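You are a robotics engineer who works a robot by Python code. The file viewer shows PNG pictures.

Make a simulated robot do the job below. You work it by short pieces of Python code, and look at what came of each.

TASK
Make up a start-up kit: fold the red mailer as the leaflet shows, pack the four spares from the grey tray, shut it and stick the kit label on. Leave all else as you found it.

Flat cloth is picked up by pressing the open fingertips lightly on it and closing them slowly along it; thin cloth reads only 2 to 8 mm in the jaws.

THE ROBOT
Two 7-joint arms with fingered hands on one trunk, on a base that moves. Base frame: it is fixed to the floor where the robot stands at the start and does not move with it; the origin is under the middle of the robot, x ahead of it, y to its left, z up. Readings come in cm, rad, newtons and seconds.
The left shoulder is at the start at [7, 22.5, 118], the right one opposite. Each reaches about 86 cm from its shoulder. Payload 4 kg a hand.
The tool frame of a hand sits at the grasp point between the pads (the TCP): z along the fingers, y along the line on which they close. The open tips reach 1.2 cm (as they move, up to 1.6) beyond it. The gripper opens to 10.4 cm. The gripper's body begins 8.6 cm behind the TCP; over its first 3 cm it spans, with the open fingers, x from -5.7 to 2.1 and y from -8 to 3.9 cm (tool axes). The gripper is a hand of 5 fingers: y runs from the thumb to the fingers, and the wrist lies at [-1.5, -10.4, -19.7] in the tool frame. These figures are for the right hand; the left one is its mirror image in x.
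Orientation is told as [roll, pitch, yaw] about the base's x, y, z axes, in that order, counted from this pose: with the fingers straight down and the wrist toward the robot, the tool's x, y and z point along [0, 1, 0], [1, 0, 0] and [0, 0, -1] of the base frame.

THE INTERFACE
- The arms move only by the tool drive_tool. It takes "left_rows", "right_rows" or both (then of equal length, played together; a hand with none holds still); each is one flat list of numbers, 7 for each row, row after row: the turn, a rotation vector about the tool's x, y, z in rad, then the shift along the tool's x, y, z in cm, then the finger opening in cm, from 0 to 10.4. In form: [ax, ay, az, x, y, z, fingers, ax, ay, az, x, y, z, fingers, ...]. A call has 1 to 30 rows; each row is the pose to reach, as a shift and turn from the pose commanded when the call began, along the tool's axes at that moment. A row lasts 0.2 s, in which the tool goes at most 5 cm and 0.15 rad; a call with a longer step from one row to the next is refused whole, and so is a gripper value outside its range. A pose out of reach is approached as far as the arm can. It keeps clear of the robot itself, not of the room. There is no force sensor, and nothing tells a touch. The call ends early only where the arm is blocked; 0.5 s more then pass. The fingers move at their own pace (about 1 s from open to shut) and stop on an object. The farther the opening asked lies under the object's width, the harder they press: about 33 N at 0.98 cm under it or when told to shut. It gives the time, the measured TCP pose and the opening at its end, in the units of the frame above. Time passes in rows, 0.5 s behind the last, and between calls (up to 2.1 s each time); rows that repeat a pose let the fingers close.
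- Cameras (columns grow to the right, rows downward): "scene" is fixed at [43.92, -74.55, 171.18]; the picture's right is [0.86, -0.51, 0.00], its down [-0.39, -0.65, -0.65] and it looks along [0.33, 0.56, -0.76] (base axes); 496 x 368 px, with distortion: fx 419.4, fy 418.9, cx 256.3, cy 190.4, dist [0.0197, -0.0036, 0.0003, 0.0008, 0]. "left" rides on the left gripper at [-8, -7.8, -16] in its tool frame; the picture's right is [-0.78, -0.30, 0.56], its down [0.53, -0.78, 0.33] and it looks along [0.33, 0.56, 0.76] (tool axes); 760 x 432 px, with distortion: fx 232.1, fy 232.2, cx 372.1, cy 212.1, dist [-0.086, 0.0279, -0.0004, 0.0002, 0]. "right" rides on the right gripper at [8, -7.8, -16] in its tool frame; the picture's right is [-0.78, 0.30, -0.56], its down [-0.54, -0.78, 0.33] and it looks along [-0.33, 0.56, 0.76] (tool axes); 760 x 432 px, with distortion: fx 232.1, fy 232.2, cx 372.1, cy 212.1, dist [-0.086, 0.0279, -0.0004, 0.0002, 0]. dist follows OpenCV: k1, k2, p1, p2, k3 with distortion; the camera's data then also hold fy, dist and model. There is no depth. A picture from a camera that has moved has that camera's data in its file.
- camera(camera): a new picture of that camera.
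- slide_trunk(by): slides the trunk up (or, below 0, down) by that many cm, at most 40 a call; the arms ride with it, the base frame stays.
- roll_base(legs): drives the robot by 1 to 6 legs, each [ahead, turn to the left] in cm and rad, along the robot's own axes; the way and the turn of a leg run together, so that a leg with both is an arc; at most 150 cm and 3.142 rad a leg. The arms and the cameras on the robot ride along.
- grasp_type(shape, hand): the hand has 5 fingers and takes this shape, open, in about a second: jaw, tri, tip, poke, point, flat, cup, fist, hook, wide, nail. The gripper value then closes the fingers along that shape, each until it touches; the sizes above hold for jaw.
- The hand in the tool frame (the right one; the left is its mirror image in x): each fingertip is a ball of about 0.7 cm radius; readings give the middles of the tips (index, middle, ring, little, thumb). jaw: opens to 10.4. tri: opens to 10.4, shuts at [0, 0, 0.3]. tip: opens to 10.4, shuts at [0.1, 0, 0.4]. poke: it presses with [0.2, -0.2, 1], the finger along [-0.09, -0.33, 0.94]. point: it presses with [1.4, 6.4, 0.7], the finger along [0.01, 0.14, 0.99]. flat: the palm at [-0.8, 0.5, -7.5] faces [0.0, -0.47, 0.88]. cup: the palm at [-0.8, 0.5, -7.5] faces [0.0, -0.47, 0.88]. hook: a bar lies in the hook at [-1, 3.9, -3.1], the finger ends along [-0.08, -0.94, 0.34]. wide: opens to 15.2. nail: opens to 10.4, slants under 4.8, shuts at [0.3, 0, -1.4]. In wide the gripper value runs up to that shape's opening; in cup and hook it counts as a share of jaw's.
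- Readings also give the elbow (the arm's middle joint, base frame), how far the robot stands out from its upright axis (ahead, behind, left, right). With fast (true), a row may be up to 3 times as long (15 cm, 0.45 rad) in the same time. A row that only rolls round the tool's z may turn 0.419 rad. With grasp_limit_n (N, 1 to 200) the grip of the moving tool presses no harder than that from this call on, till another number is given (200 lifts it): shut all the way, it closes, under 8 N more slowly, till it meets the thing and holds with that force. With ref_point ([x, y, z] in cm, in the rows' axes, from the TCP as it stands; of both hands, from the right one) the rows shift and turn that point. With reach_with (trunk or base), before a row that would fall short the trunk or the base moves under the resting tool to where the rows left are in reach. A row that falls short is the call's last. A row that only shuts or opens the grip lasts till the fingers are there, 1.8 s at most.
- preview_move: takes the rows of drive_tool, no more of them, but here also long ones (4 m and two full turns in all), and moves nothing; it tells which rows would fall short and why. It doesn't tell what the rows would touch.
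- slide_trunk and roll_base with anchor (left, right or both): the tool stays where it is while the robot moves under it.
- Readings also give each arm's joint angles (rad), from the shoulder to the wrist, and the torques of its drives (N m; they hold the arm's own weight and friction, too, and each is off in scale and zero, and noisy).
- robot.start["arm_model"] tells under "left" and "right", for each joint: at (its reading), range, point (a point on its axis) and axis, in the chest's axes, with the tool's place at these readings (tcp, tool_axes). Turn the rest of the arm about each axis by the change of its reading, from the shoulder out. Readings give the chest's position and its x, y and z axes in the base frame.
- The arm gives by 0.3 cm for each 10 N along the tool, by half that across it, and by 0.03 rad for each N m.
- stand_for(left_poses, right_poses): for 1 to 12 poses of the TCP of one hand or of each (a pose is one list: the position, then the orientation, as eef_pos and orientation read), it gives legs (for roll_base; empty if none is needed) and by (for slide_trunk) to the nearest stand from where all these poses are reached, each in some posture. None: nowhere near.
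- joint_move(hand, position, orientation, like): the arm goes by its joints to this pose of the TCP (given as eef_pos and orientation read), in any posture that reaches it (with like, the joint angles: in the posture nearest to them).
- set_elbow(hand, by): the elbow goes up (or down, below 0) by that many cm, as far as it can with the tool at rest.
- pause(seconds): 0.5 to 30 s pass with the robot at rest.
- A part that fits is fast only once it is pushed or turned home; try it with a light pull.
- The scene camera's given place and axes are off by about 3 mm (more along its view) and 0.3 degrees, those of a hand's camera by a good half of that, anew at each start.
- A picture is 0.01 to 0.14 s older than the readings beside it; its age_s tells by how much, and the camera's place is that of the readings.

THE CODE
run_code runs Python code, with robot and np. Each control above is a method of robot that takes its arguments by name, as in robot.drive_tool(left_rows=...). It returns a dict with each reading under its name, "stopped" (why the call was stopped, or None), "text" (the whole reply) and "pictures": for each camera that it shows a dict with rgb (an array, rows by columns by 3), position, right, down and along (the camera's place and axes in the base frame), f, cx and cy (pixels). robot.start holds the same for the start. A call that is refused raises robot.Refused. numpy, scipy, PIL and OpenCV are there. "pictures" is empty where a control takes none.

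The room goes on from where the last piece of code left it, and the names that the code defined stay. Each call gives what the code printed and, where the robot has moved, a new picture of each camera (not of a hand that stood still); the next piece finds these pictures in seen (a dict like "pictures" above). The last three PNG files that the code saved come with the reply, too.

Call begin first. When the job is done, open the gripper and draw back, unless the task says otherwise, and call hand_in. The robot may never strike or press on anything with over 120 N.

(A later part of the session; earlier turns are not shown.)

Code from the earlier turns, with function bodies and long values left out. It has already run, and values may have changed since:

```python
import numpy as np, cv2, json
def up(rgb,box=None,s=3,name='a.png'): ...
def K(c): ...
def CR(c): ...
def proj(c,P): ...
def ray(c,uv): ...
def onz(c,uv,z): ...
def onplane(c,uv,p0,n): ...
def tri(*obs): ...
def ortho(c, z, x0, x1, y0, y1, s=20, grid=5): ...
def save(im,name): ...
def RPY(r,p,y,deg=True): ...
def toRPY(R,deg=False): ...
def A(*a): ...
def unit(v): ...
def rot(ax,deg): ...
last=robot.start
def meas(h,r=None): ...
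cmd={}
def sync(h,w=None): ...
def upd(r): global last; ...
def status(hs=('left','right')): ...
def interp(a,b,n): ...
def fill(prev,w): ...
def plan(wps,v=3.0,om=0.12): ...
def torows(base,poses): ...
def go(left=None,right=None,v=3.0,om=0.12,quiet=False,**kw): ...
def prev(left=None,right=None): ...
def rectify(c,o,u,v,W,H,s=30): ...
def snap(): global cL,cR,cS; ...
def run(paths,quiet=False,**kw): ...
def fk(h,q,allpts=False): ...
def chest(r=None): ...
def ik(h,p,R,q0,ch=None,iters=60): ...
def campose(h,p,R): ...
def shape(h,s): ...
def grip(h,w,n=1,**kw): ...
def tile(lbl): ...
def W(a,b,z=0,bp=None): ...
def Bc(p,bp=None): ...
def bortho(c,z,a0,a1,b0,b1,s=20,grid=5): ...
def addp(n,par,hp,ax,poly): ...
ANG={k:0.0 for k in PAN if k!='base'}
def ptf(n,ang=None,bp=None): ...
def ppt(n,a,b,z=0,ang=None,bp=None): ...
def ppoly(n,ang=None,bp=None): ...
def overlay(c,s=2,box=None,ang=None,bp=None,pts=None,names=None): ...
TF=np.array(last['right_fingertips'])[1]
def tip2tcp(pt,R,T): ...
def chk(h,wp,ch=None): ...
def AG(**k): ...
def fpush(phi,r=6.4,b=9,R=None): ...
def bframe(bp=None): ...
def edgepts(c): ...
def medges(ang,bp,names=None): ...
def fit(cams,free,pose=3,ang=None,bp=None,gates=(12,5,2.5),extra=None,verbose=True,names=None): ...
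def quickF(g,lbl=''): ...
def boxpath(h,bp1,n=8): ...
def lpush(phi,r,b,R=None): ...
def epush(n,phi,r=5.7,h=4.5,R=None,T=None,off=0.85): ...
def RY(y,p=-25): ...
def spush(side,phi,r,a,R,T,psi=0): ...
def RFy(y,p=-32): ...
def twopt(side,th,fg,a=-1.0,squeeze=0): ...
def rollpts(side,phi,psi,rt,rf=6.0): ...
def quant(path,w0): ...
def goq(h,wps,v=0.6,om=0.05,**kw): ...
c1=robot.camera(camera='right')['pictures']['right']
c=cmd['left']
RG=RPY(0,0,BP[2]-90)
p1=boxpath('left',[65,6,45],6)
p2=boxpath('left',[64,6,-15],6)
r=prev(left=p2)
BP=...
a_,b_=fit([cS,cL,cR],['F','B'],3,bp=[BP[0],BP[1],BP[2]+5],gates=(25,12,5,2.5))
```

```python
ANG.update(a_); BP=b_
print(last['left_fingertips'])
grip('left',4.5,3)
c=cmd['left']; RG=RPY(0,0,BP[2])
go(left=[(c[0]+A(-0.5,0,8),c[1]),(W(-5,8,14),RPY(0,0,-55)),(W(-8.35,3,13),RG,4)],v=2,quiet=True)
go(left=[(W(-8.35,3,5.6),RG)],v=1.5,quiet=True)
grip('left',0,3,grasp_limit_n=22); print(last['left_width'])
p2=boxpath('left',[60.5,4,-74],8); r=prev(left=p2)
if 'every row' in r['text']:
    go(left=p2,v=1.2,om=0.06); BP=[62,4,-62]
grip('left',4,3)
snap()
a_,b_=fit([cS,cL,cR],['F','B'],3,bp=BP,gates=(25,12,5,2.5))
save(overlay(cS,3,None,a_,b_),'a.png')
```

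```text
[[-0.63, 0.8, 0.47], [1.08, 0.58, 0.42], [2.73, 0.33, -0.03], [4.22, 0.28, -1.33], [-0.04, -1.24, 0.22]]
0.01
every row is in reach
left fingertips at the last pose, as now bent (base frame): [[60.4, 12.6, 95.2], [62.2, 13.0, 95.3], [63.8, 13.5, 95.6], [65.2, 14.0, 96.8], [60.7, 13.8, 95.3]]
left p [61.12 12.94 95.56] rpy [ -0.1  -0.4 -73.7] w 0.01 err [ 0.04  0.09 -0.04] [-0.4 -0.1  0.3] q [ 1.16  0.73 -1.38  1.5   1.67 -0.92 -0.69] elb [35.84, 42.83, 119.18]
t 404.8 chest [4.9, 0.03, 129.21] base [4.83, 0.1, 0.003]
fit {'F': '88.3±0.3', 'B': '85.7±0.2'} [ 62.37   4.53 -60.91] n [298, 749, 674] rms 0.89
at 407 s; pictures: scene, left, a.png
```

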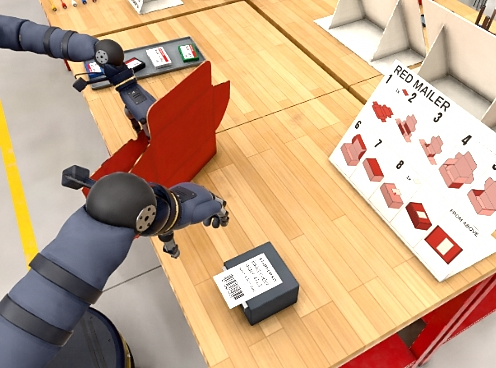

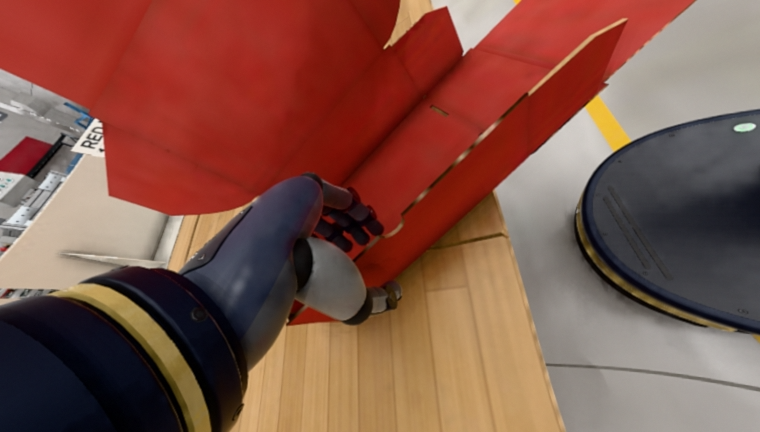

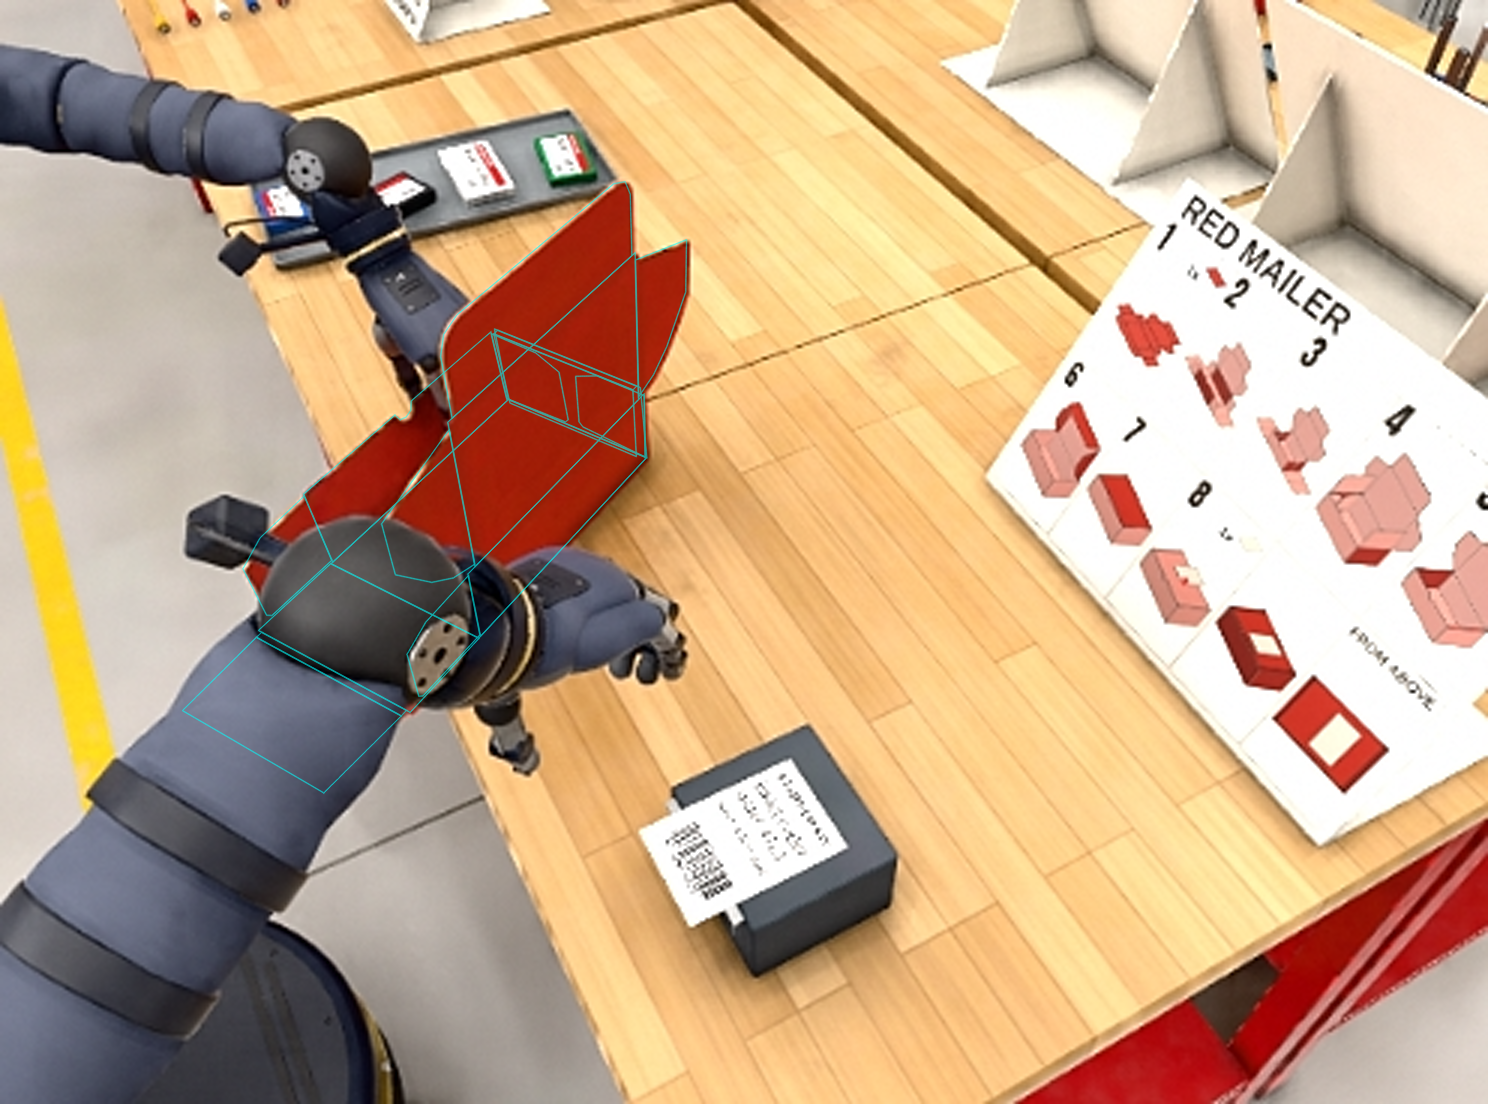

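```python
ANG.update(a_); BP=b_
c=cmd['left']; RH=RPY(0,1,BP[2])
go(left=[(c[0]+A(0,0,7),c[1]),(W(-2.3,1.5,12),RH,2.5),(W(-2.3,1.5,3),RH)],v=2,quiet=True)
upd(robot.roll_base(legs=[[-6,0]],anchor='both')); sync('left'); sync('right')
go(left=[(W(-2.3,1.5,2.2),RH),(W(-2.3,1.5,0.5),RH)],v=0.8,grasp_limit_n=200)
Y0=BP[2]+90
def RYr(y,p=-25): return RPY(0,p,Y0-y)
go(right=[(A(46,-30,108),RYr(-10))],quiet=True)
shape('right','point'); upd(robot.pause(seconds=1)); print(last['right_fingertips'])
TPR=np.array(last['right_fingertips'][0])
seq=[(-15,-5),(0,-5),(20,0),(40,5),(60,10),(80,15),(100,20),(110,22),(118,22)]
wpe=[epush('eBR',a,R=RYr(y),T=TPR) for a,y in seq]
pre=[(tip2tcp(W(12,-22,6),RYr(-5),TPR),RYr(-5))]
prev(right=pre+wpe)
snap(); a_,b_=fit([cS,cL,cR],['F','B','eFR','eBR','dR'],3,gates=(10,5,2.5))
```

```text
left p [62.69  7.13 91.55] rpy [  0.2   0.7 -60.6] w 2.54 err [ 0.13 -0.14  1.05] [-0.1 -0.3  0.3] q [ 1.15  0.43 -1.4   1.12  1.53 -0.83 -0.51] elb [34.32, 34.46, 117.17]
t 412.6 chest [-1.25, -0.01, 129.12] base [-0.97, 0.03, 0.003]
[[1.44, 6.23, -0.04], [-0.96, -0.69, -5.7], [-2.46, -0.86, -6.28], [-3.67, -0.88, -6.73], [1.84, 3.03, -2.7]]
every row is in reach
right fingertips at the last pose, as now bent (base frame): [[55.0, -2.9, 94.9], [46.7, -6.4, 97.1], [46.4, -7.9, 97.6], [46.4, -9.1, 97.9], [51.0, -3.0, 96.0]]
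fit {'F': '85.5±0.2', 'B': '86.2±0.2', 'eFR': '-6.1±1.1', 'eBR': '5.7±1.2', 'dR': '3.8±1.2'} [ 62.61   4.33 -60.69] n [396, 775, 525] rms 0.99
at 417 s; pictures: scene, right, left
```

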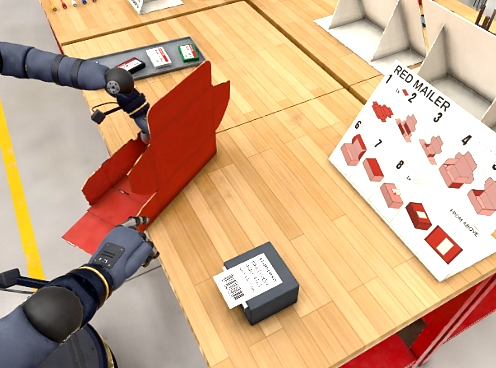

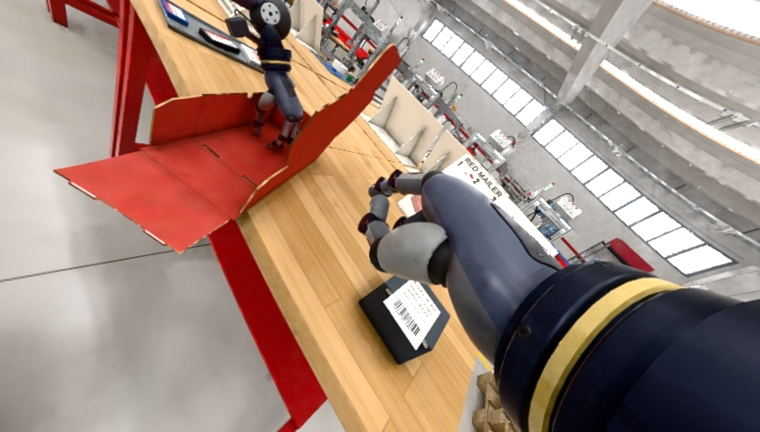

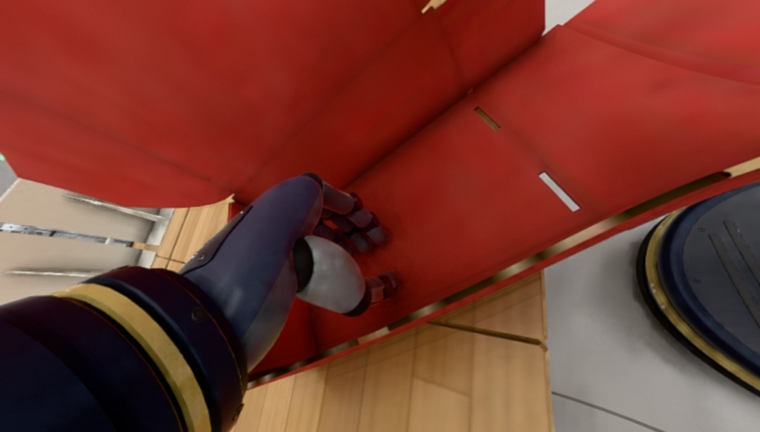

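```python
a_,b_=fit([cS,cL,cR],['F','B'],3,gates=(10,5,2.5)); ANG.update(a_); BP=b_
wpe=[epush('eBR',a,R=RYr(y),T=TPR) for a,y in seq]
go(right=pre+wpe[:1],v=2,quiet=True)
go(right=wpe[1:],v=1.0)
snap(); fit([cS,cL,cR],['B','eBR'],3,AG(eBR=118),gates=(10,5,2.5)); save(overlay(cL,2,None,AG(eBR=120)),'a.png')
upd(robot.pause(seconds=5))
go(right=[epush('eBR',a,R=RYr(22),T=TPR) for a in (110,100,90,80,70,55)],v=0.7,quiet=True)
snap(); a_,b_=fit([cS,cL,cR],['F','B','eBR'],3,AG(eBR=90),gates=(10,5,2.5)); ANG.update(a_); BP=b_
seq2=[(-15,0),(0,0),(20,0),(40,0),(60,-3),(80,-6),(100,-10),(110,-10),(117,-10)]
wpe=[epush('eFR',a,R=RYr(y),T=TPR) for a,y in seq2]
pre=[(tip2tcp(W(5,-22.5,6),RYr(10),TPR),RYr(10)),(tip2tcp(W(-10.8,-22.5,6),RYr(0),TPR),RYr(0))]
r=prev(right=pre+wpe)
if 'every row' in r['text']:
    go(right=pre+wpe[:1],v=2,quiet=True)
    go(right=wpe[1:],v=1.0)
    snap(); fit([cS,cL,cR],['F','eFR'],3,AG(eFR=118),gates=(10,5,2.5))
    upd(robot.pause(seconds=5))
    go(right=[epush('eFR',a,R=RYr(-10),T=TPR) for a in (110,100,90,80,70,55)],v=0.7,quiet=True)
    snap()
    a_,b_=fit([cS,cL,cR],['F','B','eFR','eBR'],3,AG(eFR=90),gates=(10,5,2.5))
    save(overlay(cL,2,None,a_,b_),'b.png')
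```

```text
fit {'F': '85.5±0.2', 'B': '86.5±0.1'} [ 62.6    4.31 -60.87] n [398, 743, 489] rms 1.1
right p [49.78 -5.32 92.16] rpy [  0.2 -25.2   7.2] w 0.0 err [ 0.   -0.11 -0.15] [ 0.2 -0.1  0.1] q [ 0.18  0.34 -0.79  2.   -0.38 -1.08  0.86] elb [13.0, -32.13, 98.23]
t 425.4 chest [-1.17, 0.01, 129.02] base [-0.98, 0.03, 0.001]
fit {'B': '86.8±0.2', 'eBR': '127.5±0.6'} [ 62.29   4.18 -60.84] n [414, 760, 719] rms 1.19
fit {'F': '86.1±0.2', 'B': '85.8±0.2', 'eBR': '96.0±0.4'} [ 62.21   4.33 -60.53] n [410, 784, 577] rms 1.16
every row is in reach
right fingertips at the last pose, as now bent (base frame): [[52.0, 1.8, 94.9], [46.7, -5.5, 97.1], [47.4, -7.0, 97.5], [48.0, -8.0, 97.9], [48.6, -0.4, 96.0]]
right p [48.54 -2.91 92.3 ] rpy [ -0.1 -25.1  38.9] w 0.0 err [ 0.05 -0.06 -0.04] [ 0.  -0.1 -0.2] q [ 0.42  0.64 -0.98  1.98  0.2  -0.65  0.57] elb [18.26, -41.07, 104.32]
t 441.3 chest [-1.16, -0.11, 129.19] base [-0.98, 0.03, 0.001]
fit {'F': '86.4±0.2', 'eFR': '120.1±0.5'} [ 62.49   4.4  -60.78] n [400, 824, 485] rms 0.97
fit {'F': '86.0±0.2', 'B': '86.0±0.1', 'eFR': '90.6±0.5', 'eBR': '95.1±0.4'} [ 62.53   4.36 -60.73] n [411, 923, 385] rms 0.88
at 450 s; pictures: scene, right, a.png, b.png
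```

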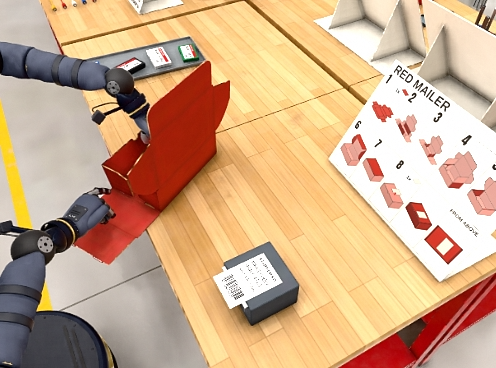

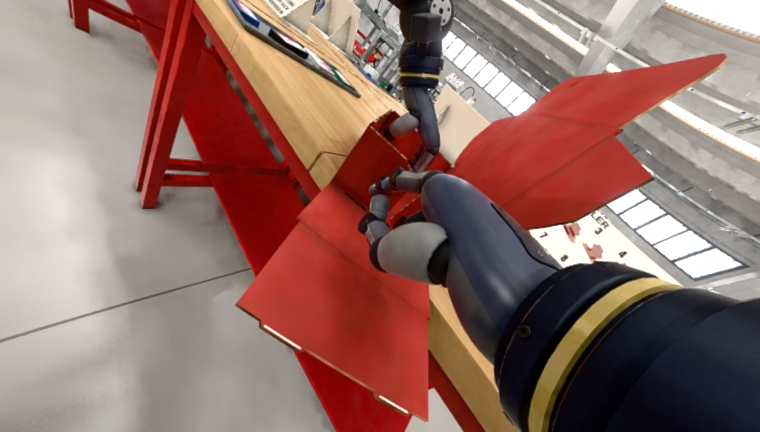

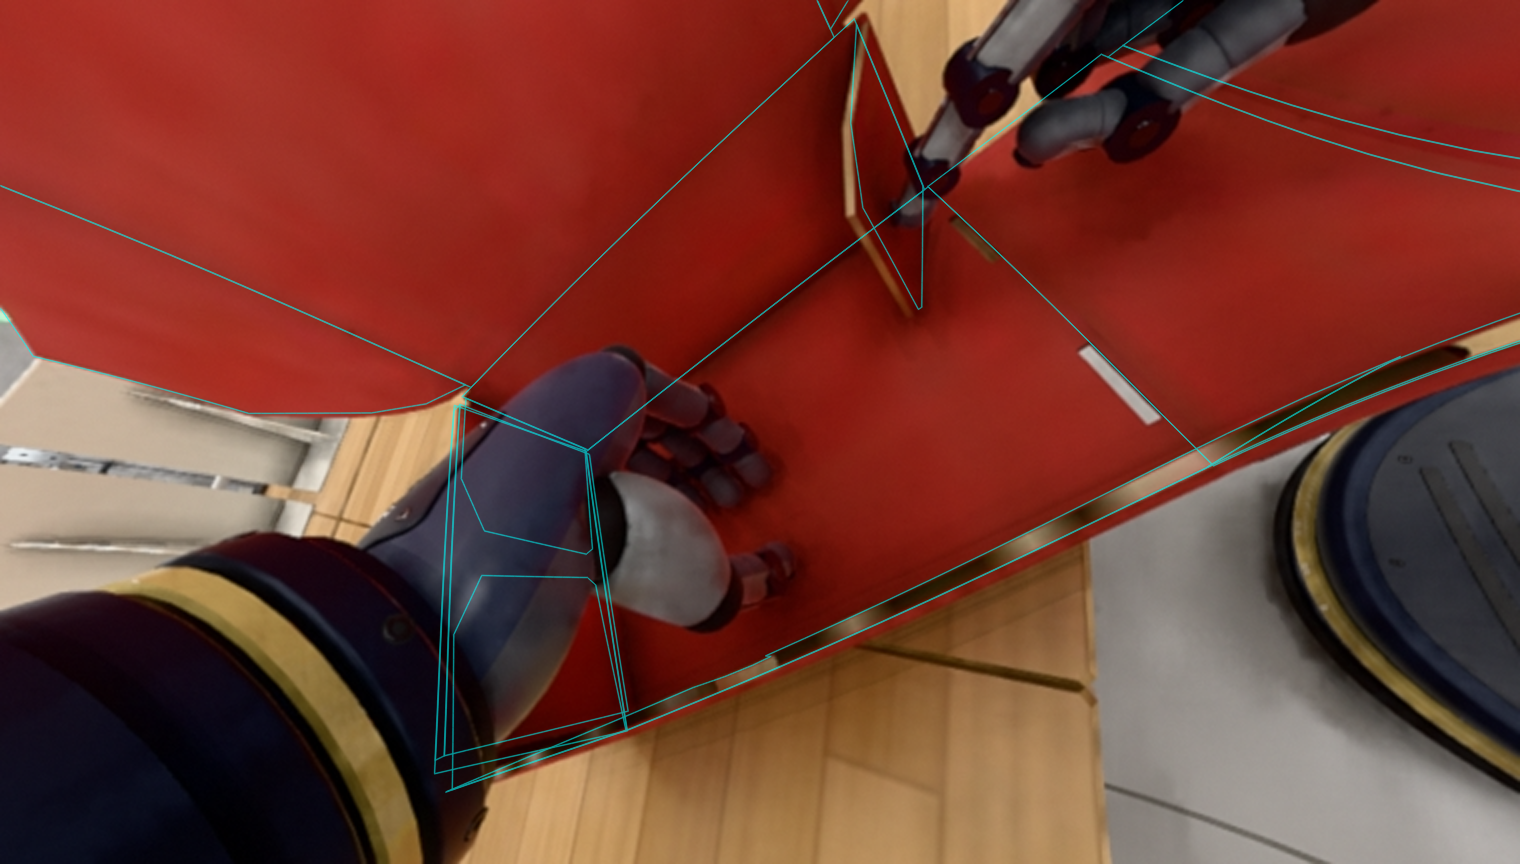

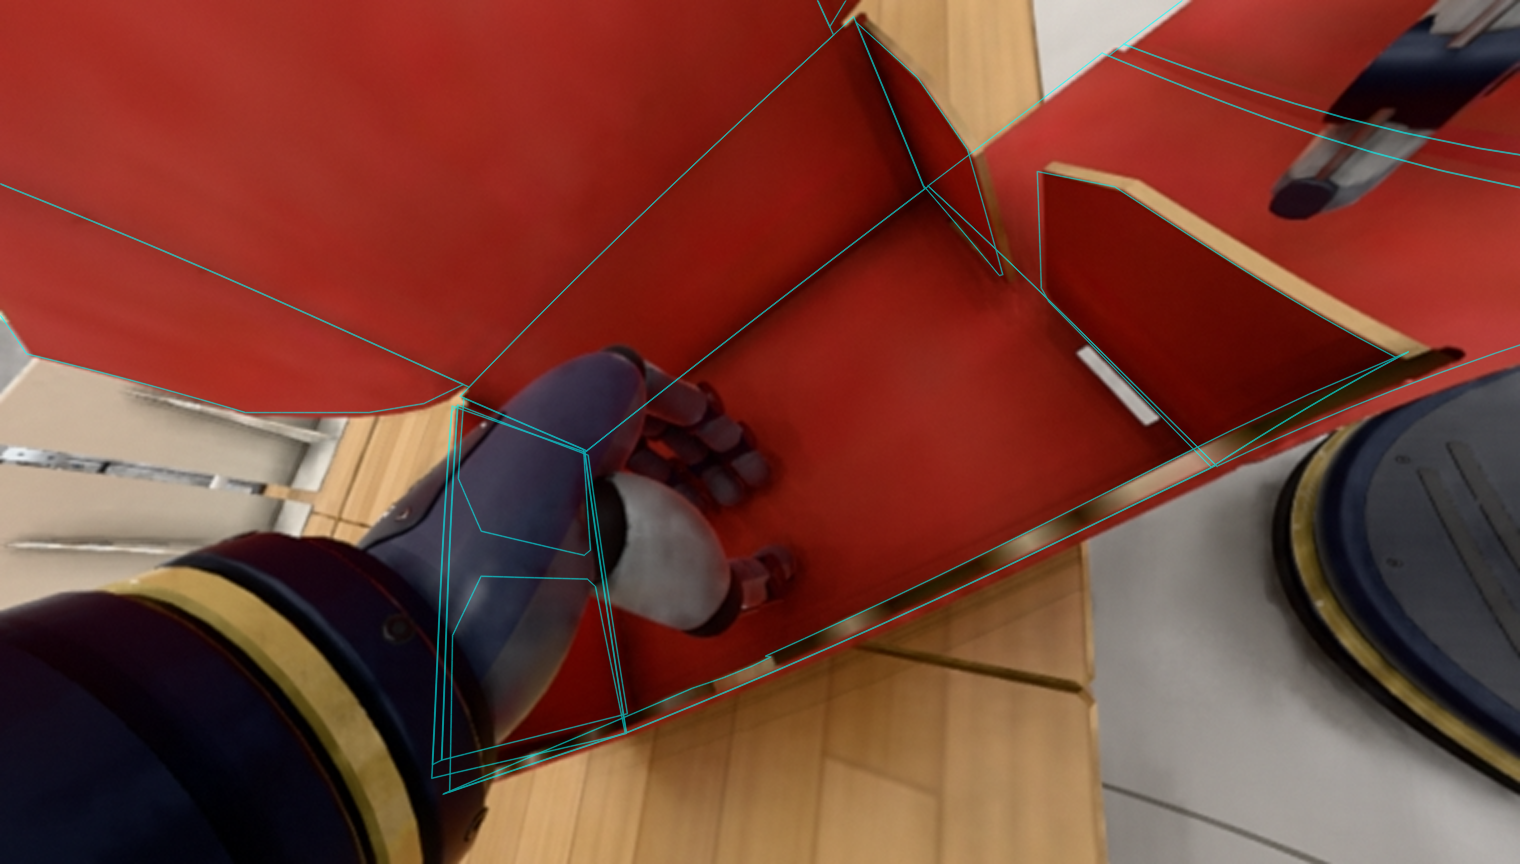

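```python
ANG.update(a_); BP=b_; Y0=BP[2]+90
def RFr(y,p=-32): return RPY(0,p,Y0-y)
go(right=[(tip2tcp(W(0,-22,9),RYr(-15),TPR),RYr(-15)),(tip2tcp(W(8,-27,10),RYr(-30),TPR),RYr(-30))],quiet=True)
shape('right','flat'); upd(robot.pause(seconds=1))
pre=[(tip2tcp(W(6,-32.5,8),RFr(-32,-38),TF),RFr(-32,-38)),(tip2tcp(W(6,-32.5,-3),RFr(-32,-38),TF),RFr(-32,-38)),(tip2tcp(W(0.5,-26.5,-3),RFr(-30,-38),TF),RFr(-30,-38))]
wps=[spush('R',ph,14.3,a,RFr(y,p),TF) for ph,a,y,p in ((0,0.5,-30,-38),(15,0,-28,-36),(30,-0.5,-26,-34),(45,-1,-24,-32),(60,-1.5,-22,-32),(75,-2,-20,-32),(90,-2,-20,-32))]
wps2=[spush('R',90,14.8,-2,RFr(-20,p),TF,psi) for psi,p in ((15,-32),(30,-30),(45,-28),(60,-25),(72,-22))]
wps3=[spush('R',90,14.8,-2,RFr(y,p),TF,psi) for psi,y,p in ((85,-17,-14),(97,-14,-6),(108,-12,2),(118,-10,10))]
r=prev(right=pre+wps+wps2+wps3)
if 'every row' in r['text']:
    go(right=pre,v=2,quiet=True)
    go(right=wps,v=1.0,om=0.06)
    snap(); save(overlay(cL,2,None,AG(SR=88)),'a.png')
```

```text
every row is in reach
right fingertips at the last pose, as now bent (base frame): [[54.0, 4.3, 97.5], [56.2, 3.1, 96.8], [56.9, 1.0, 97.5], [56.9, -2.0, 99.0], [49.6, 4.3, 100.5]]
right p [43.92 -5.65 96.93] rpy [ -0.2 -32.1  49.4] w 0.0 err [-0.1   0.07 -0.25] [-0.  -0.2  0.1] q [ 1.05  0.98 -1.75  2.15  2.72  0.41 -1.6 ] elb [23.15, -48.8, 119.09]
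t 464.0 chest [-1.18, -0.06, 129.11] base [-0.98, 0.03, 0.001]
at 464 s; pictures: scene, right, a.png
```

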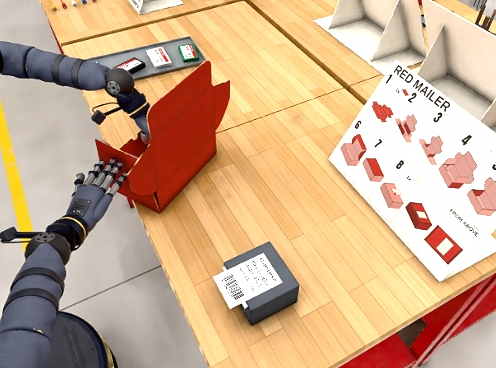

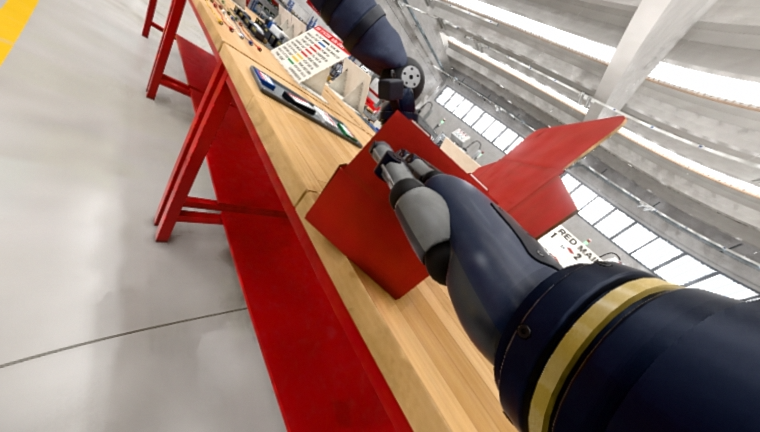

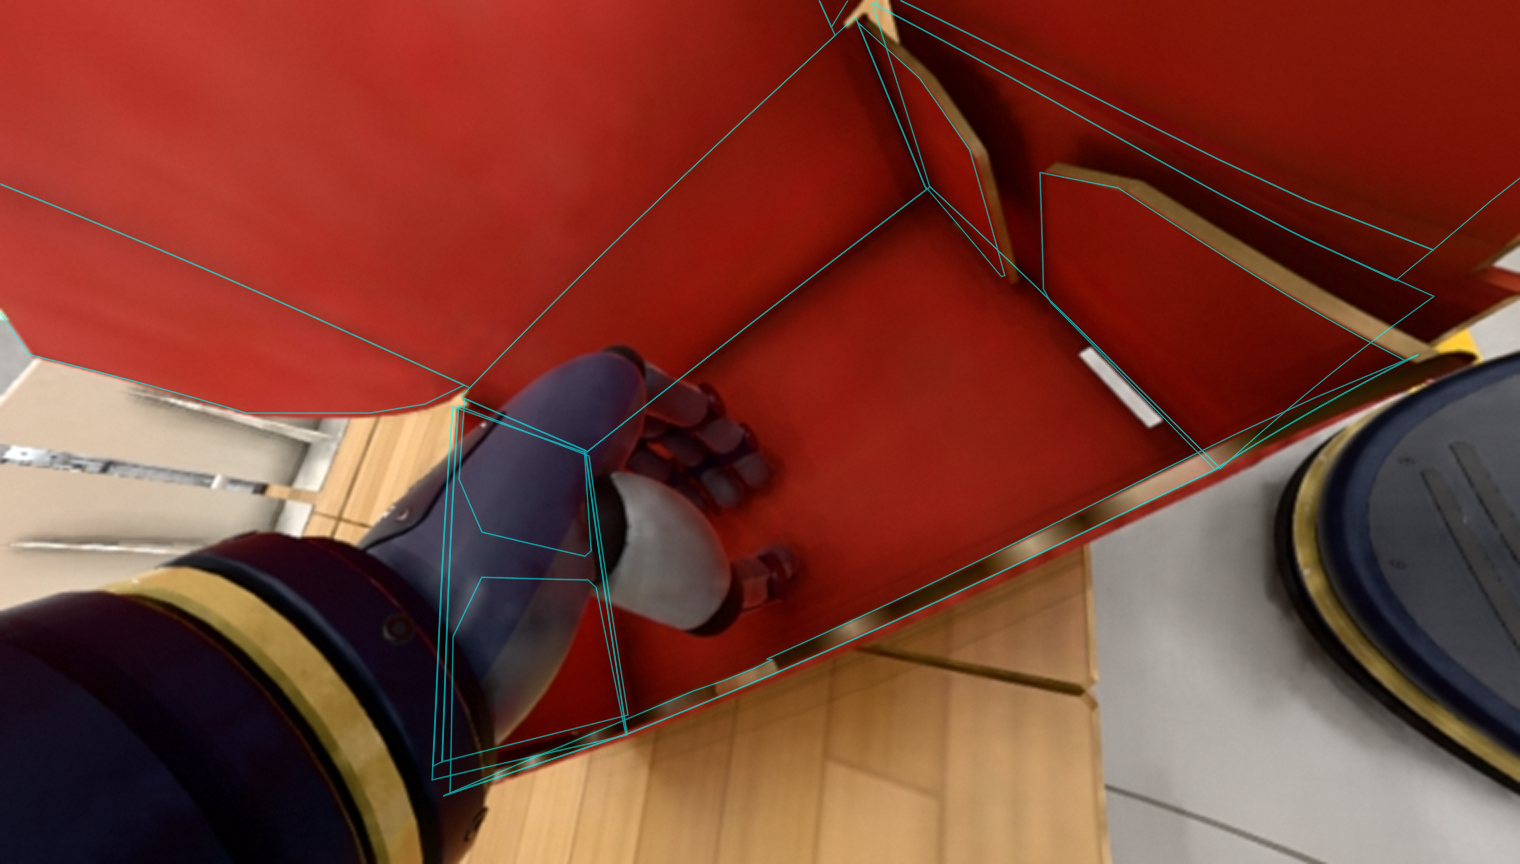

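```python
r=prev(right=wps2+wps3)
if 'every row' in r['text']:
    go(right=wps2,v=0.8,om=0.06)
    snap(); save(overlay(cL,2,None,AG(SR=90,spR=35,IR=35)),'a.png')
    go(right=wps3,v=0.8,om=0.06)
    snap(); save(overlay(cL,2,None,AG(SR=90,spR=58,IR=58)),'b.png')
    upd(robot.pause(seconds=6))
    back=[spush('R',ph,14.8,-2,RFr(y,p),TF,psi) for ph,psi,y,p in ((90,105,-12,2),(88,92,-14,-4),(82,80,-14,-8),(74,70,-14,-10),(66,55,-14,-10))]
    go(right=back,v=0.8,om=0.06)
    snap()
    a_,b_=fit([cS,cL,cR],['F','B','SR','IR'],3,AG(SR=69,spR=42,IR=38),gates=(25,15,10,5,2.5))
    save(overlay(cL,2,None,a_,b_),'c.png')
```

```text
right hand would fall short: row 7, 8, 9 (row 7: joint 3, 5 at its end (1 is at the shoulder); short by 0.7 cm and 0.157 rad; another posture of the arm reaches the last pose; with reach_with the robot looks for a place from which the rows are in reach)
right fingertips at the last pose, as now bent (base frame): [[54.0, 4.3, 97.5], [56.1, 3.0, 96.8], [56.9, 1.0, 97.5], [56.9, -2.0, 99.0], [49.5, 4.3, 100.5]]
at 464 s; pictures: scene
```

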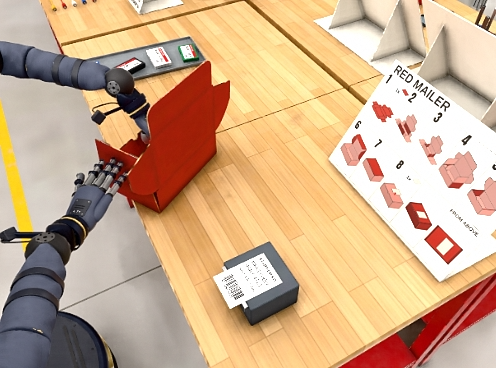

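```python
go(right=wps2+wps3[:1],v=0.8,om=0.06)
snap(); save(overlay(cL,2,None,AG(SR=90,spR=42,IR=42)),'a.png')
upd(robot.pause(seconds=5))
back=[spush('R',ph,14.8,-2,RFr(y,p),TF,psi) for ph,psi,y,p in ((88,72,-18,-20),(82,60,-20,-24),(74,50,-20,-26),(62,35,-20,-28))]
go(right=back,v=0.8,om=0.06,quiet=True)
go(right=[(A(38,-18,104),RFr(-20,-28)),(A(38,-34,108),RPY(0,-25,30))])
snap()
a_,b_=fit([cS,cL,cR],['F','B','SR','IR'],3,AG(SR=69,spR=28,IR=28),gates=(25,15,10,5,2.5))
save(overlay(cL,2,None,a_,b_),'c.png')
```

```text
right p [48.71 -3.43 95.83] rpy [  0.2 -15.   46.5] w 0.0 err [ 0.09 -0.14 -0.18] [ 0.9 -0.5  0.3] q [ 1.87  0.41 -2.56  2.    2.87  0.52 -0.9 ] elb [35.81, -34.51, 136.08]
t 467.1 chest [-1.31, -0.13, 128.71] base [-0.98, 0.03, 0.001]
NOTE ['right hand out of reach, approached as far as the arm can: row 5 (row 5: joint 3, 5 at its end (1 is at the shoulder); short by 0.9 cm and 0.0 rad)']
STOPPED None chunk from 0 of 11
right p [ 38.11 -17.39 103.4 ] rpy [ -0.1 -28.4  49.2] w 0.0 err [ 0.11 16.61 -4.6 ] [ 2.1 -2.7 19.2] q [ 1.99  1.46 -2.58  2.4   2.84  0.14 -1.63] elb [10.95, -55.32, 129.05]
t 477.3 chest [-1.25, 0.04, 128.68] base [-0.97, 0.03, 0.001]
Traceback (most recent call last):
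  File "code53", line 7, in <module>
    go(right=[(A(38,-18,104),RFr(-20,-28)),(A(38,-34,108),RPY(0,-25,30))])
    ~~^^^^^^^^^^^^^^^^^^^^^^^^^^^^^^^^^^^^^^^^^^^^^^^^^^^^^^^^^^^^^^^^^^^^
  File "code4", line 66, in go
    return run(plan(wps,v,om),quiet,**kw)
  File "code8", line 15, in run
    raise RuntimeError('stopped')
RuntimeError: stopped
at 477 s; pictures: scene, right, a.png
```

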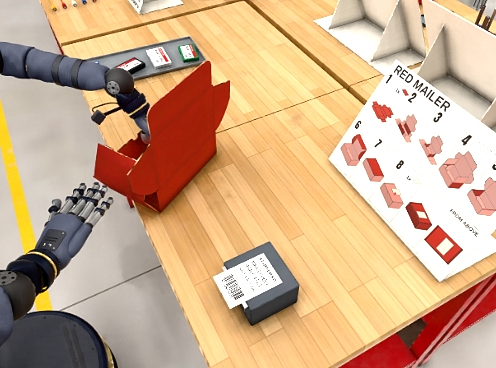

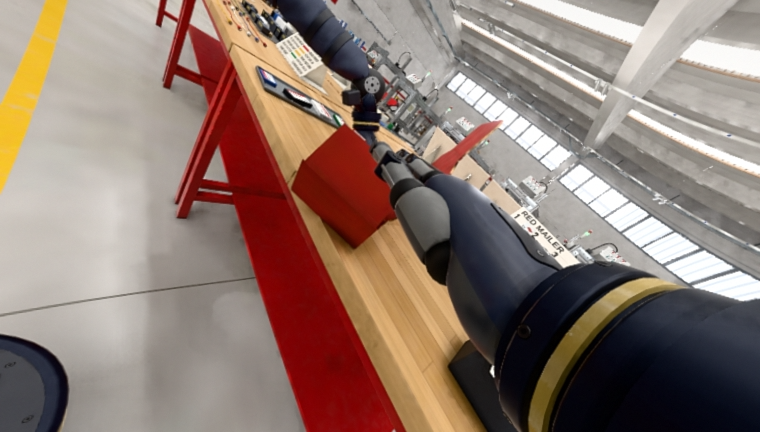

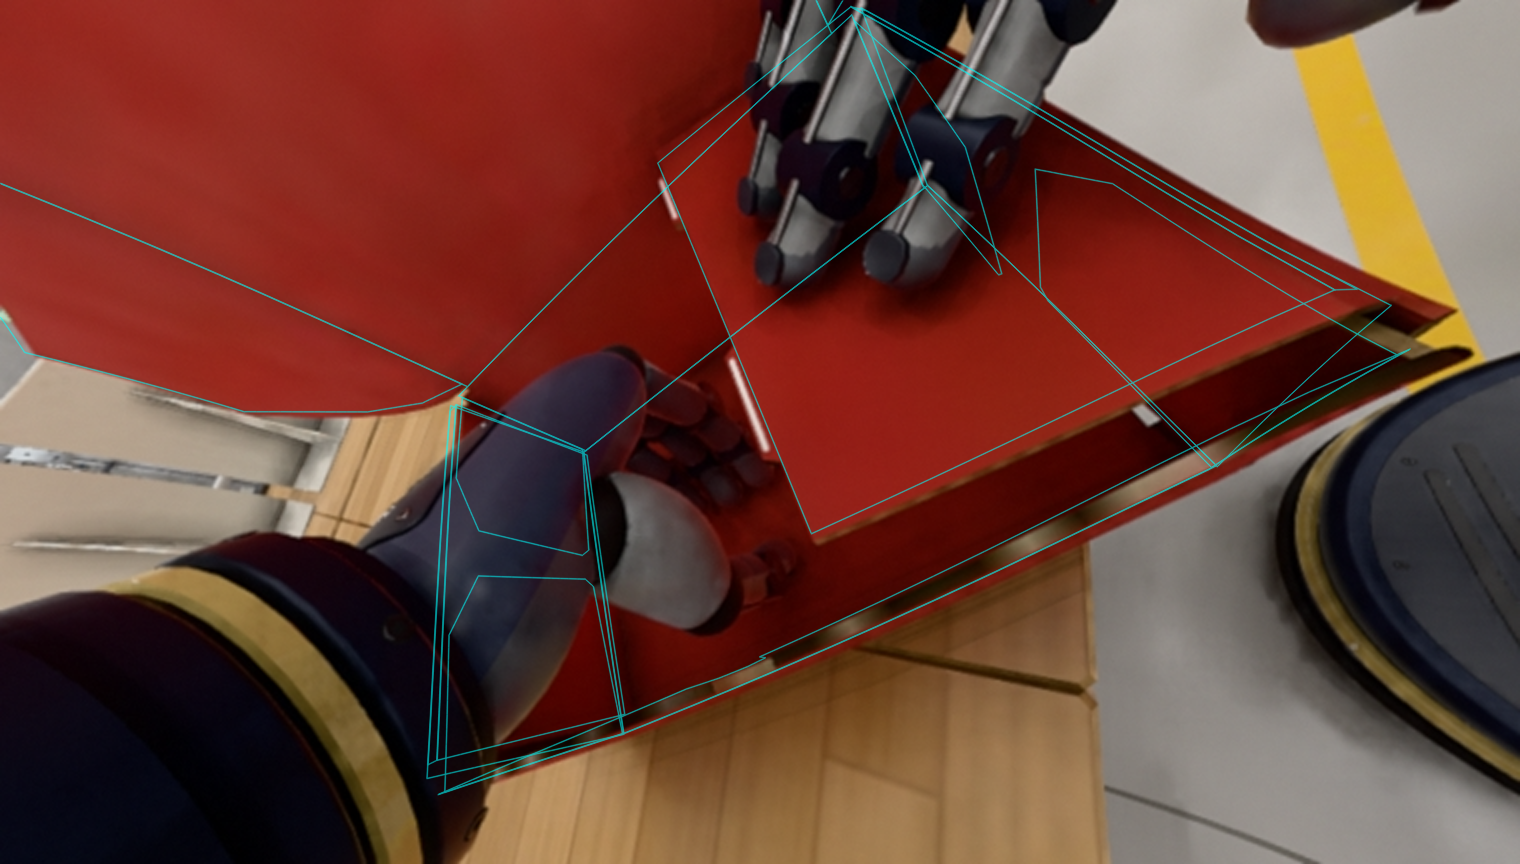

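```python
def simjoint(h,q1,n=10,pts=((0,10.6,-1.9),(8,-7.8,-16))):
    q0=np.array(last[h+'_joint angles']); cp,cr=chest()
    for k in range(n+1):
        q=q0+(np.array(q1)-q0)*k/n; p,R,pp,_=fk(h,q,True)
        print(k,[ (cr@(p+R@A(*t))+cp).round(0).tolist() for t in pts],'elb',(cr@pp[3]+cp).round(0))
for p,R in [(A(36,-30,101),RPY(0,-40,60)),(A(38,-40,101),RPY(0,-40,50))]:
    prev(right=[(p,R)])
q1,e1,e2,_=ik('right',A(40,-36,108),RPY(0,-15,20),[0.42,0.9,-0.98,2.0,0.2,-0.9,0.57]); print(q1.round(2),e1,e2)
simjoint('right',q1)
```

```text
right hand would fall short: row 1 (row 1: joint 3, 5 at its end (1 is at the shoulder); short by 4.3 cm and 0.087 rad; another posture of the arm reaches the last pose; with reach_with the robot looks for a place from which the rows are in reach)
right fingertips at the last pose, as now bent (base frame): [[38.0, -24.3, 109.0], [40.4, -24.5, 108.8], [41.9, -26.3, 109.1], [42.6, -29.6, 108.6], [33.2, -26.7, 108.3]]
every row is in reach
right fingertips at the last pose, as now bent (base frame): [[40.9, -34.7, 109.0], [43.3, -35.3, 108.8], [44.4, -37.4, 109.1], [44.6, -40.7, 108.6], [35.9, -36.2, 108.3]]
[ 0.35  2.03 -0.82  2.33  0.67 -0.13  1.03] 0.0005323423789472858 3.5138267898970173e-05
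0 [[44.0, -11.0, 110.0], [23.0, -23.0, 114.0]] elb [ 11. -55. 129.]
1 [[44.0, -12.0, 111.0], [23.0, -23.0, 114.0]] elb [  9. -55. 128.]
2 [[45.0, -14.0, 112.0], [23.0, -24.0, 115.0]] elb [  7. -55. 128.]
3 [[46.0, -16.0, 113.0], [23.0, -26.0, 116.0]] elb [  6. -55. 128.]
4 [[46.0, -19.0, 113.0], [23.0, -27.0, 116.0]] elb [  4. -55. 129.]
5 [[46.0, -21.0, 112.0], [23.0, -28.0, 117.0]] elb [  2. -55. 130.]
6 [[46.0, -24.0, 112.0], [23.0, -30.0, 118.0]] elb [  1. -55. 132.]
7 [[47.0, -27.0, 112.0], [24.0, -31.0, 119.0]] elb [  0. -55. 134.]
8 [[47.0, -30.0, 112.0], [24.0, -32.0, 120.0]] elb [  0. -54. 136.]
9 [[48.0, -32.0, 112.0], [25.0, -33.0, 121.0]] elb [  1. -53. 139.]
10 [[49.0, -33.0, 113.0], [26.0, -32.0, 121.0]] elb [  2. -53. 142.]
at 477 s; pictures: scene
```

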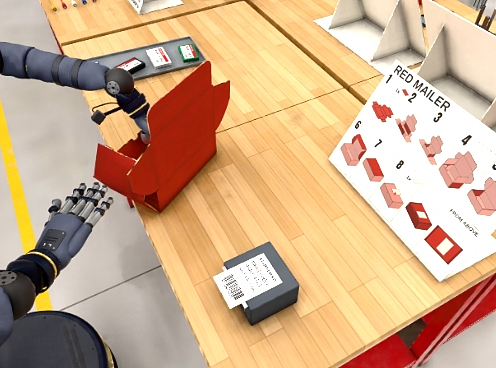

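```python
r=prev(right=[(A(38,-40,104),RPY(0,-40,50))])
if 'every row' in r['text']: go(right=[(A(38,-40,104),RPY(0,-40,50))])
else: go(right=[(A(38,-40,101),RPY(0,-40,50))])
q1,e1,e2,_=ik('right',A(44,-36,106),RPY(0,-10,25),[0.5,0.9,-0.98,2.1,0.5,-1.2,0.7]); print(q1.round(2),e1,e2)
simjoint('right',q1)
```

```text
right hand would fall short: row 1 (row 1: joint 3, 5 at its end (1 is at the shoulder); short by 21.6 cm and 0.175 rad; another posture of the arm reaches the last pose; with reach_with the robot looks for a place from which the rows are in reach)
right fingertips at the last pose, as now bent (base frame): [[41.0, -34.7, 112.0], [43.3, -35.3, 111.8], [44.4, -37.4, 112.1], [44.6, -40.7, 111.6], [35.9, -36.2, 111.3]]
NOTE ['right hand out of reach, approached as far as the arm can: row 1 (row 1: joint 3, 5 at its end (1 is at the shoulder); short by 1.0 cm and 0.0 rad)']
STOPPED None chunk from 0 of 8
right p [ 38.16 -19.15 103.02] rpy [ -0.1 -29.5  49.2] w 0.0 err [ 0.16 20.85  2.02] [-8.1  6.8 -0.8] q [ 1.99  1.54 -2.57  2.36  2.82  0.04 -1.66] elb [8.49, -55.42, 127.97]
t 478.1 chest [-1.25, 0.06, 128.68] base [-0.98, 0.03, 0.001]
Traceback (most recent call last):
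  File "code55", line 4, in <module>
    else: go(right=[(A(38,-40,101),RPY(0,-40,50))])
          ~~^^^^^^^^^^^^^^^^^^^^^^^^^^^^^^^^^^^^^^^
  File "code4", line 66, in go
    return run(plan(wps,v,om),quiet,**kw)
  File "code8", line 15, in run
    raise RuntimeError('stopped')
RuntimeError: stopped
at 478 s; pictures: scene, right
```

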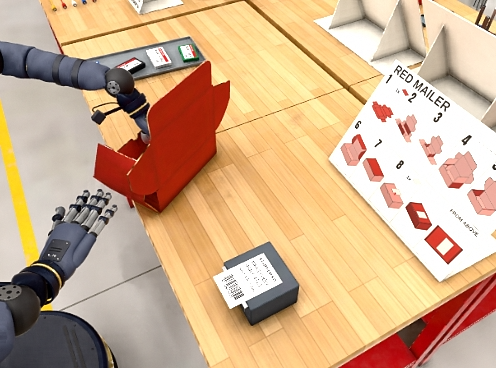

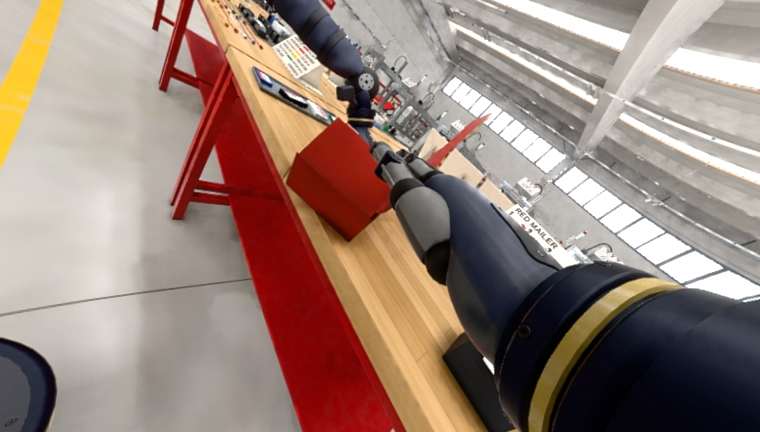

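```python
def ikn(h,p,R,q0,qn,it=30):
    q=np.array(q0,float)
    for k in range(it):
        q=q+(np.array(qn)-q)*0.3
        q,e1,e2,_=ik(h,p,R,q)
    return q,e1,e2
tp,tR=A(38,-34,102),RPY(0,-15,30)
q1,e1,e2=ikn('right',tp,tR,[0.3,1.0,-0.9,2.2,0.3,-0.8,0.8],[0.3,1.0,-0.9,2.2,0.3,-0.8,0.8]); print(q1.round(2),e1,e2)
simjoint('right',q1,pts=((0,10.6,-1.9),(-5.5,7.6,-3.6),(8,-7.8,-16)))
```

```text
[ 0.36  1.89 -0.98  2.28  0.42 -0.04  1.01] 0.014612798873309131 0.00035877221471175785
0 [[44.0, -13.0, 110.0], [46.0, -19.0, 110.0], [23.0, -25.0, 113.0]] elb [  8. -55. 128.]
1 [[44.0, -14.0, 110.0], [46.0, -20.0, 110.0], [23.0, -25.0, 113.0]] elb [  7. -55. 128.]
2 [[45.0, -16.0, 110.0], [46.0, -22.0, 109.0], [23.0, -26.0, 113.0]] elb [  6. -55. 127.]
3 [[45.0, -17.0, 109.0], [46.0, -24.0, 109.0], [23.0, -27.0, 113.0]] elb [  5. -55. 128.]
4 [[45.0, -19.0, 109.0], [46.0, -26.0, 109.0], [23.0, -28.0, 113.0]] elb [  4. -55. 128.]
5 [[45.0, -21.0, 108.0], [46.0, -28.0, 108.0], [23.0, -29.0, 114.0]] elb [  3. -55. 129.]
6 [[45.0, -23.0, 108.0], [46.0, -30.0, 108.0], [23.0, -30.0, 114.0]] elb [  2. -55. 131.]
7 [[46.0, -25.0, 107.0], [46.0, -32.0, 107.0], [23.0, -31.0, 114.0]] elb [  2. -55. 132.]
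8 [[46.0, -27.0, 107.0], [46.0, -34.0, 107.0], [23.0, -32.0, 115.0]] elb [  2. -55. 134.]
9 [[46.0, -28.0, 107.0], [46.0, -35.0, 107.0], [23.0, -33.0, 115.0]] elb [  3. -55. 136.]
10 [[46.0, -29.0, 107.0], [46.0, -36.0, 107.0], [24.0, -33.0, 115.0]] elb [  4. -54. 137.]
at 478 s; pictures: none, as the robot has not moved
```

```python
tp,tR=A(40,-36,106),RPY(0,0,15)
qn=[0.3,1.0,-0.7,2.3,0.6,-1.2,0.6]
q1,e1,e2=ikn('right',tp,tR,qn,qn,5); print(q1.round(2),e1,e2)
simjoint('right',q1,pts=((0,10.6,-1.9),(-5.5,7.6,-3.6),(8,-7.8,-16)))
```

```text
[ 0.33  1.83 -0.59  2.28  1.27 -0.63  0.54] 0.00567212969288878 0.0006909125699507398
0 [[44.0, -13.0, 110.0], [46.0, -19.0, 110.0], [23.0, -25.0, 113.0]] elb [  8. -55. 128.]
1 [[44.0, -13.0, 111.0], [46.0, -19.0, 111.0], [23.0, -26.0, 114.0]] elb [  7. -55. 128.]
2 [[44.0, -14.0, 112.0], [46.0, -20.0, 111.0], [23.0, -26.0, 115.0]] elb [  7. -55. 128.]
3 [[44.0, -15.0, 112.0], [46.0, -21.0, 111.0], [23.0, -27.0, 116.0]] elb [  6. -55. 128.]
4 [[44.0, -16.0, 111.0], [46.0, -22.0, 110.0], [23.0, -28.0, 117.0]] elb [  5. -55. 129.]
5 [[44.0, -18.0, 110.0], [46.0, -24.0, 109.0], [24.0, -29.0, 118.0]] elb [  4. -55. 129.]
6 [[45.0, -21.0, 109.0], [46.0, -27.0, 109.0], [25.0, -30.0, 119.0]] elb [  4. -55. 131.]
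7 [[46.0, -23.0, 108.0], [46.0, -30.0, 108.0], [26.0, -30.0, 120.0]] elb [  3. -55. 132.]
8 [[47.0, -27.0, 107.0], [47.0, -33.0, 108.0], [27.0, -30.0, 121.0]] elb [  4. -55. 133.]
9 [[48.0, -30.0, 107.0], [48.0, -36.0, 108.0], [28.0, -30.0, 121.0]] elb [  4. -55. 135.]
10 [[50.0, -33.0, 108.0], [49.0, -39.0, 110.0], [30.0, -30.0, 122.0]] elb [  5. -55. 136.]
at 478 s; pictures: none, as the robot has not moved
```

```python
r=upd(robot.joint_move(hand='right',position=list(tp),orientation=list(toRPY(tR)),like=[float(x) for x in q1])); sync('right'); status(['right'])
upd(robot.set_elbow(hand='right',by=-15)); sync('right'); status(['right'])
snap()
a_,b_=fit([cS,cL,cR],['F','B','SR','IR'],3,AG(SR=69,spR=28,IR=28),gates=(25,15,10,5,2.5))
save(overlay(cL,2,None,a_,b_),'c.png'); save(overlay(cS,4,(50,50,260,230),a_,b_),'a.png')
```

```text
right p [ 40.07 -36.07 105.96] rpy [ 0.2 -0.1 15.4] w 0.0 err [0. 0. 0.] [0. 0. 0.] q [ 0.33  1.83 -0.6   2.28  1.28 -0.62  0.52] elb [5.2, -54.53, 136.12]
t 482.1 chest [-1.23, 0.03, 128.63] base [-0.97, 0.03, 0.001]
right p [ 39.9  -36.07 105.91] rpy [ 0.2 -0.1 14.8] w 0.0 err [0. 0. 0.] [0. 0. 0.] q [ 2.57  1.84 -2.55  2.28  1.21 -1.1   0.33] elb [3.15, -54.47, 121.57]
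t 485.7 chest [-1.24, -0.02, 128.79] base [-0.98, 0.03, 0.001]
fit {'F': '86.0±0.2', 'B': '85.9±0.2', 'SR': '63.0±0.8', 'IR': '36.4±5.0'} [ 62.51   4.23 -60.64] n [362, 761, 134] rms 0.71
at 486 s; pictures: scene, right, c.png, a.png
```

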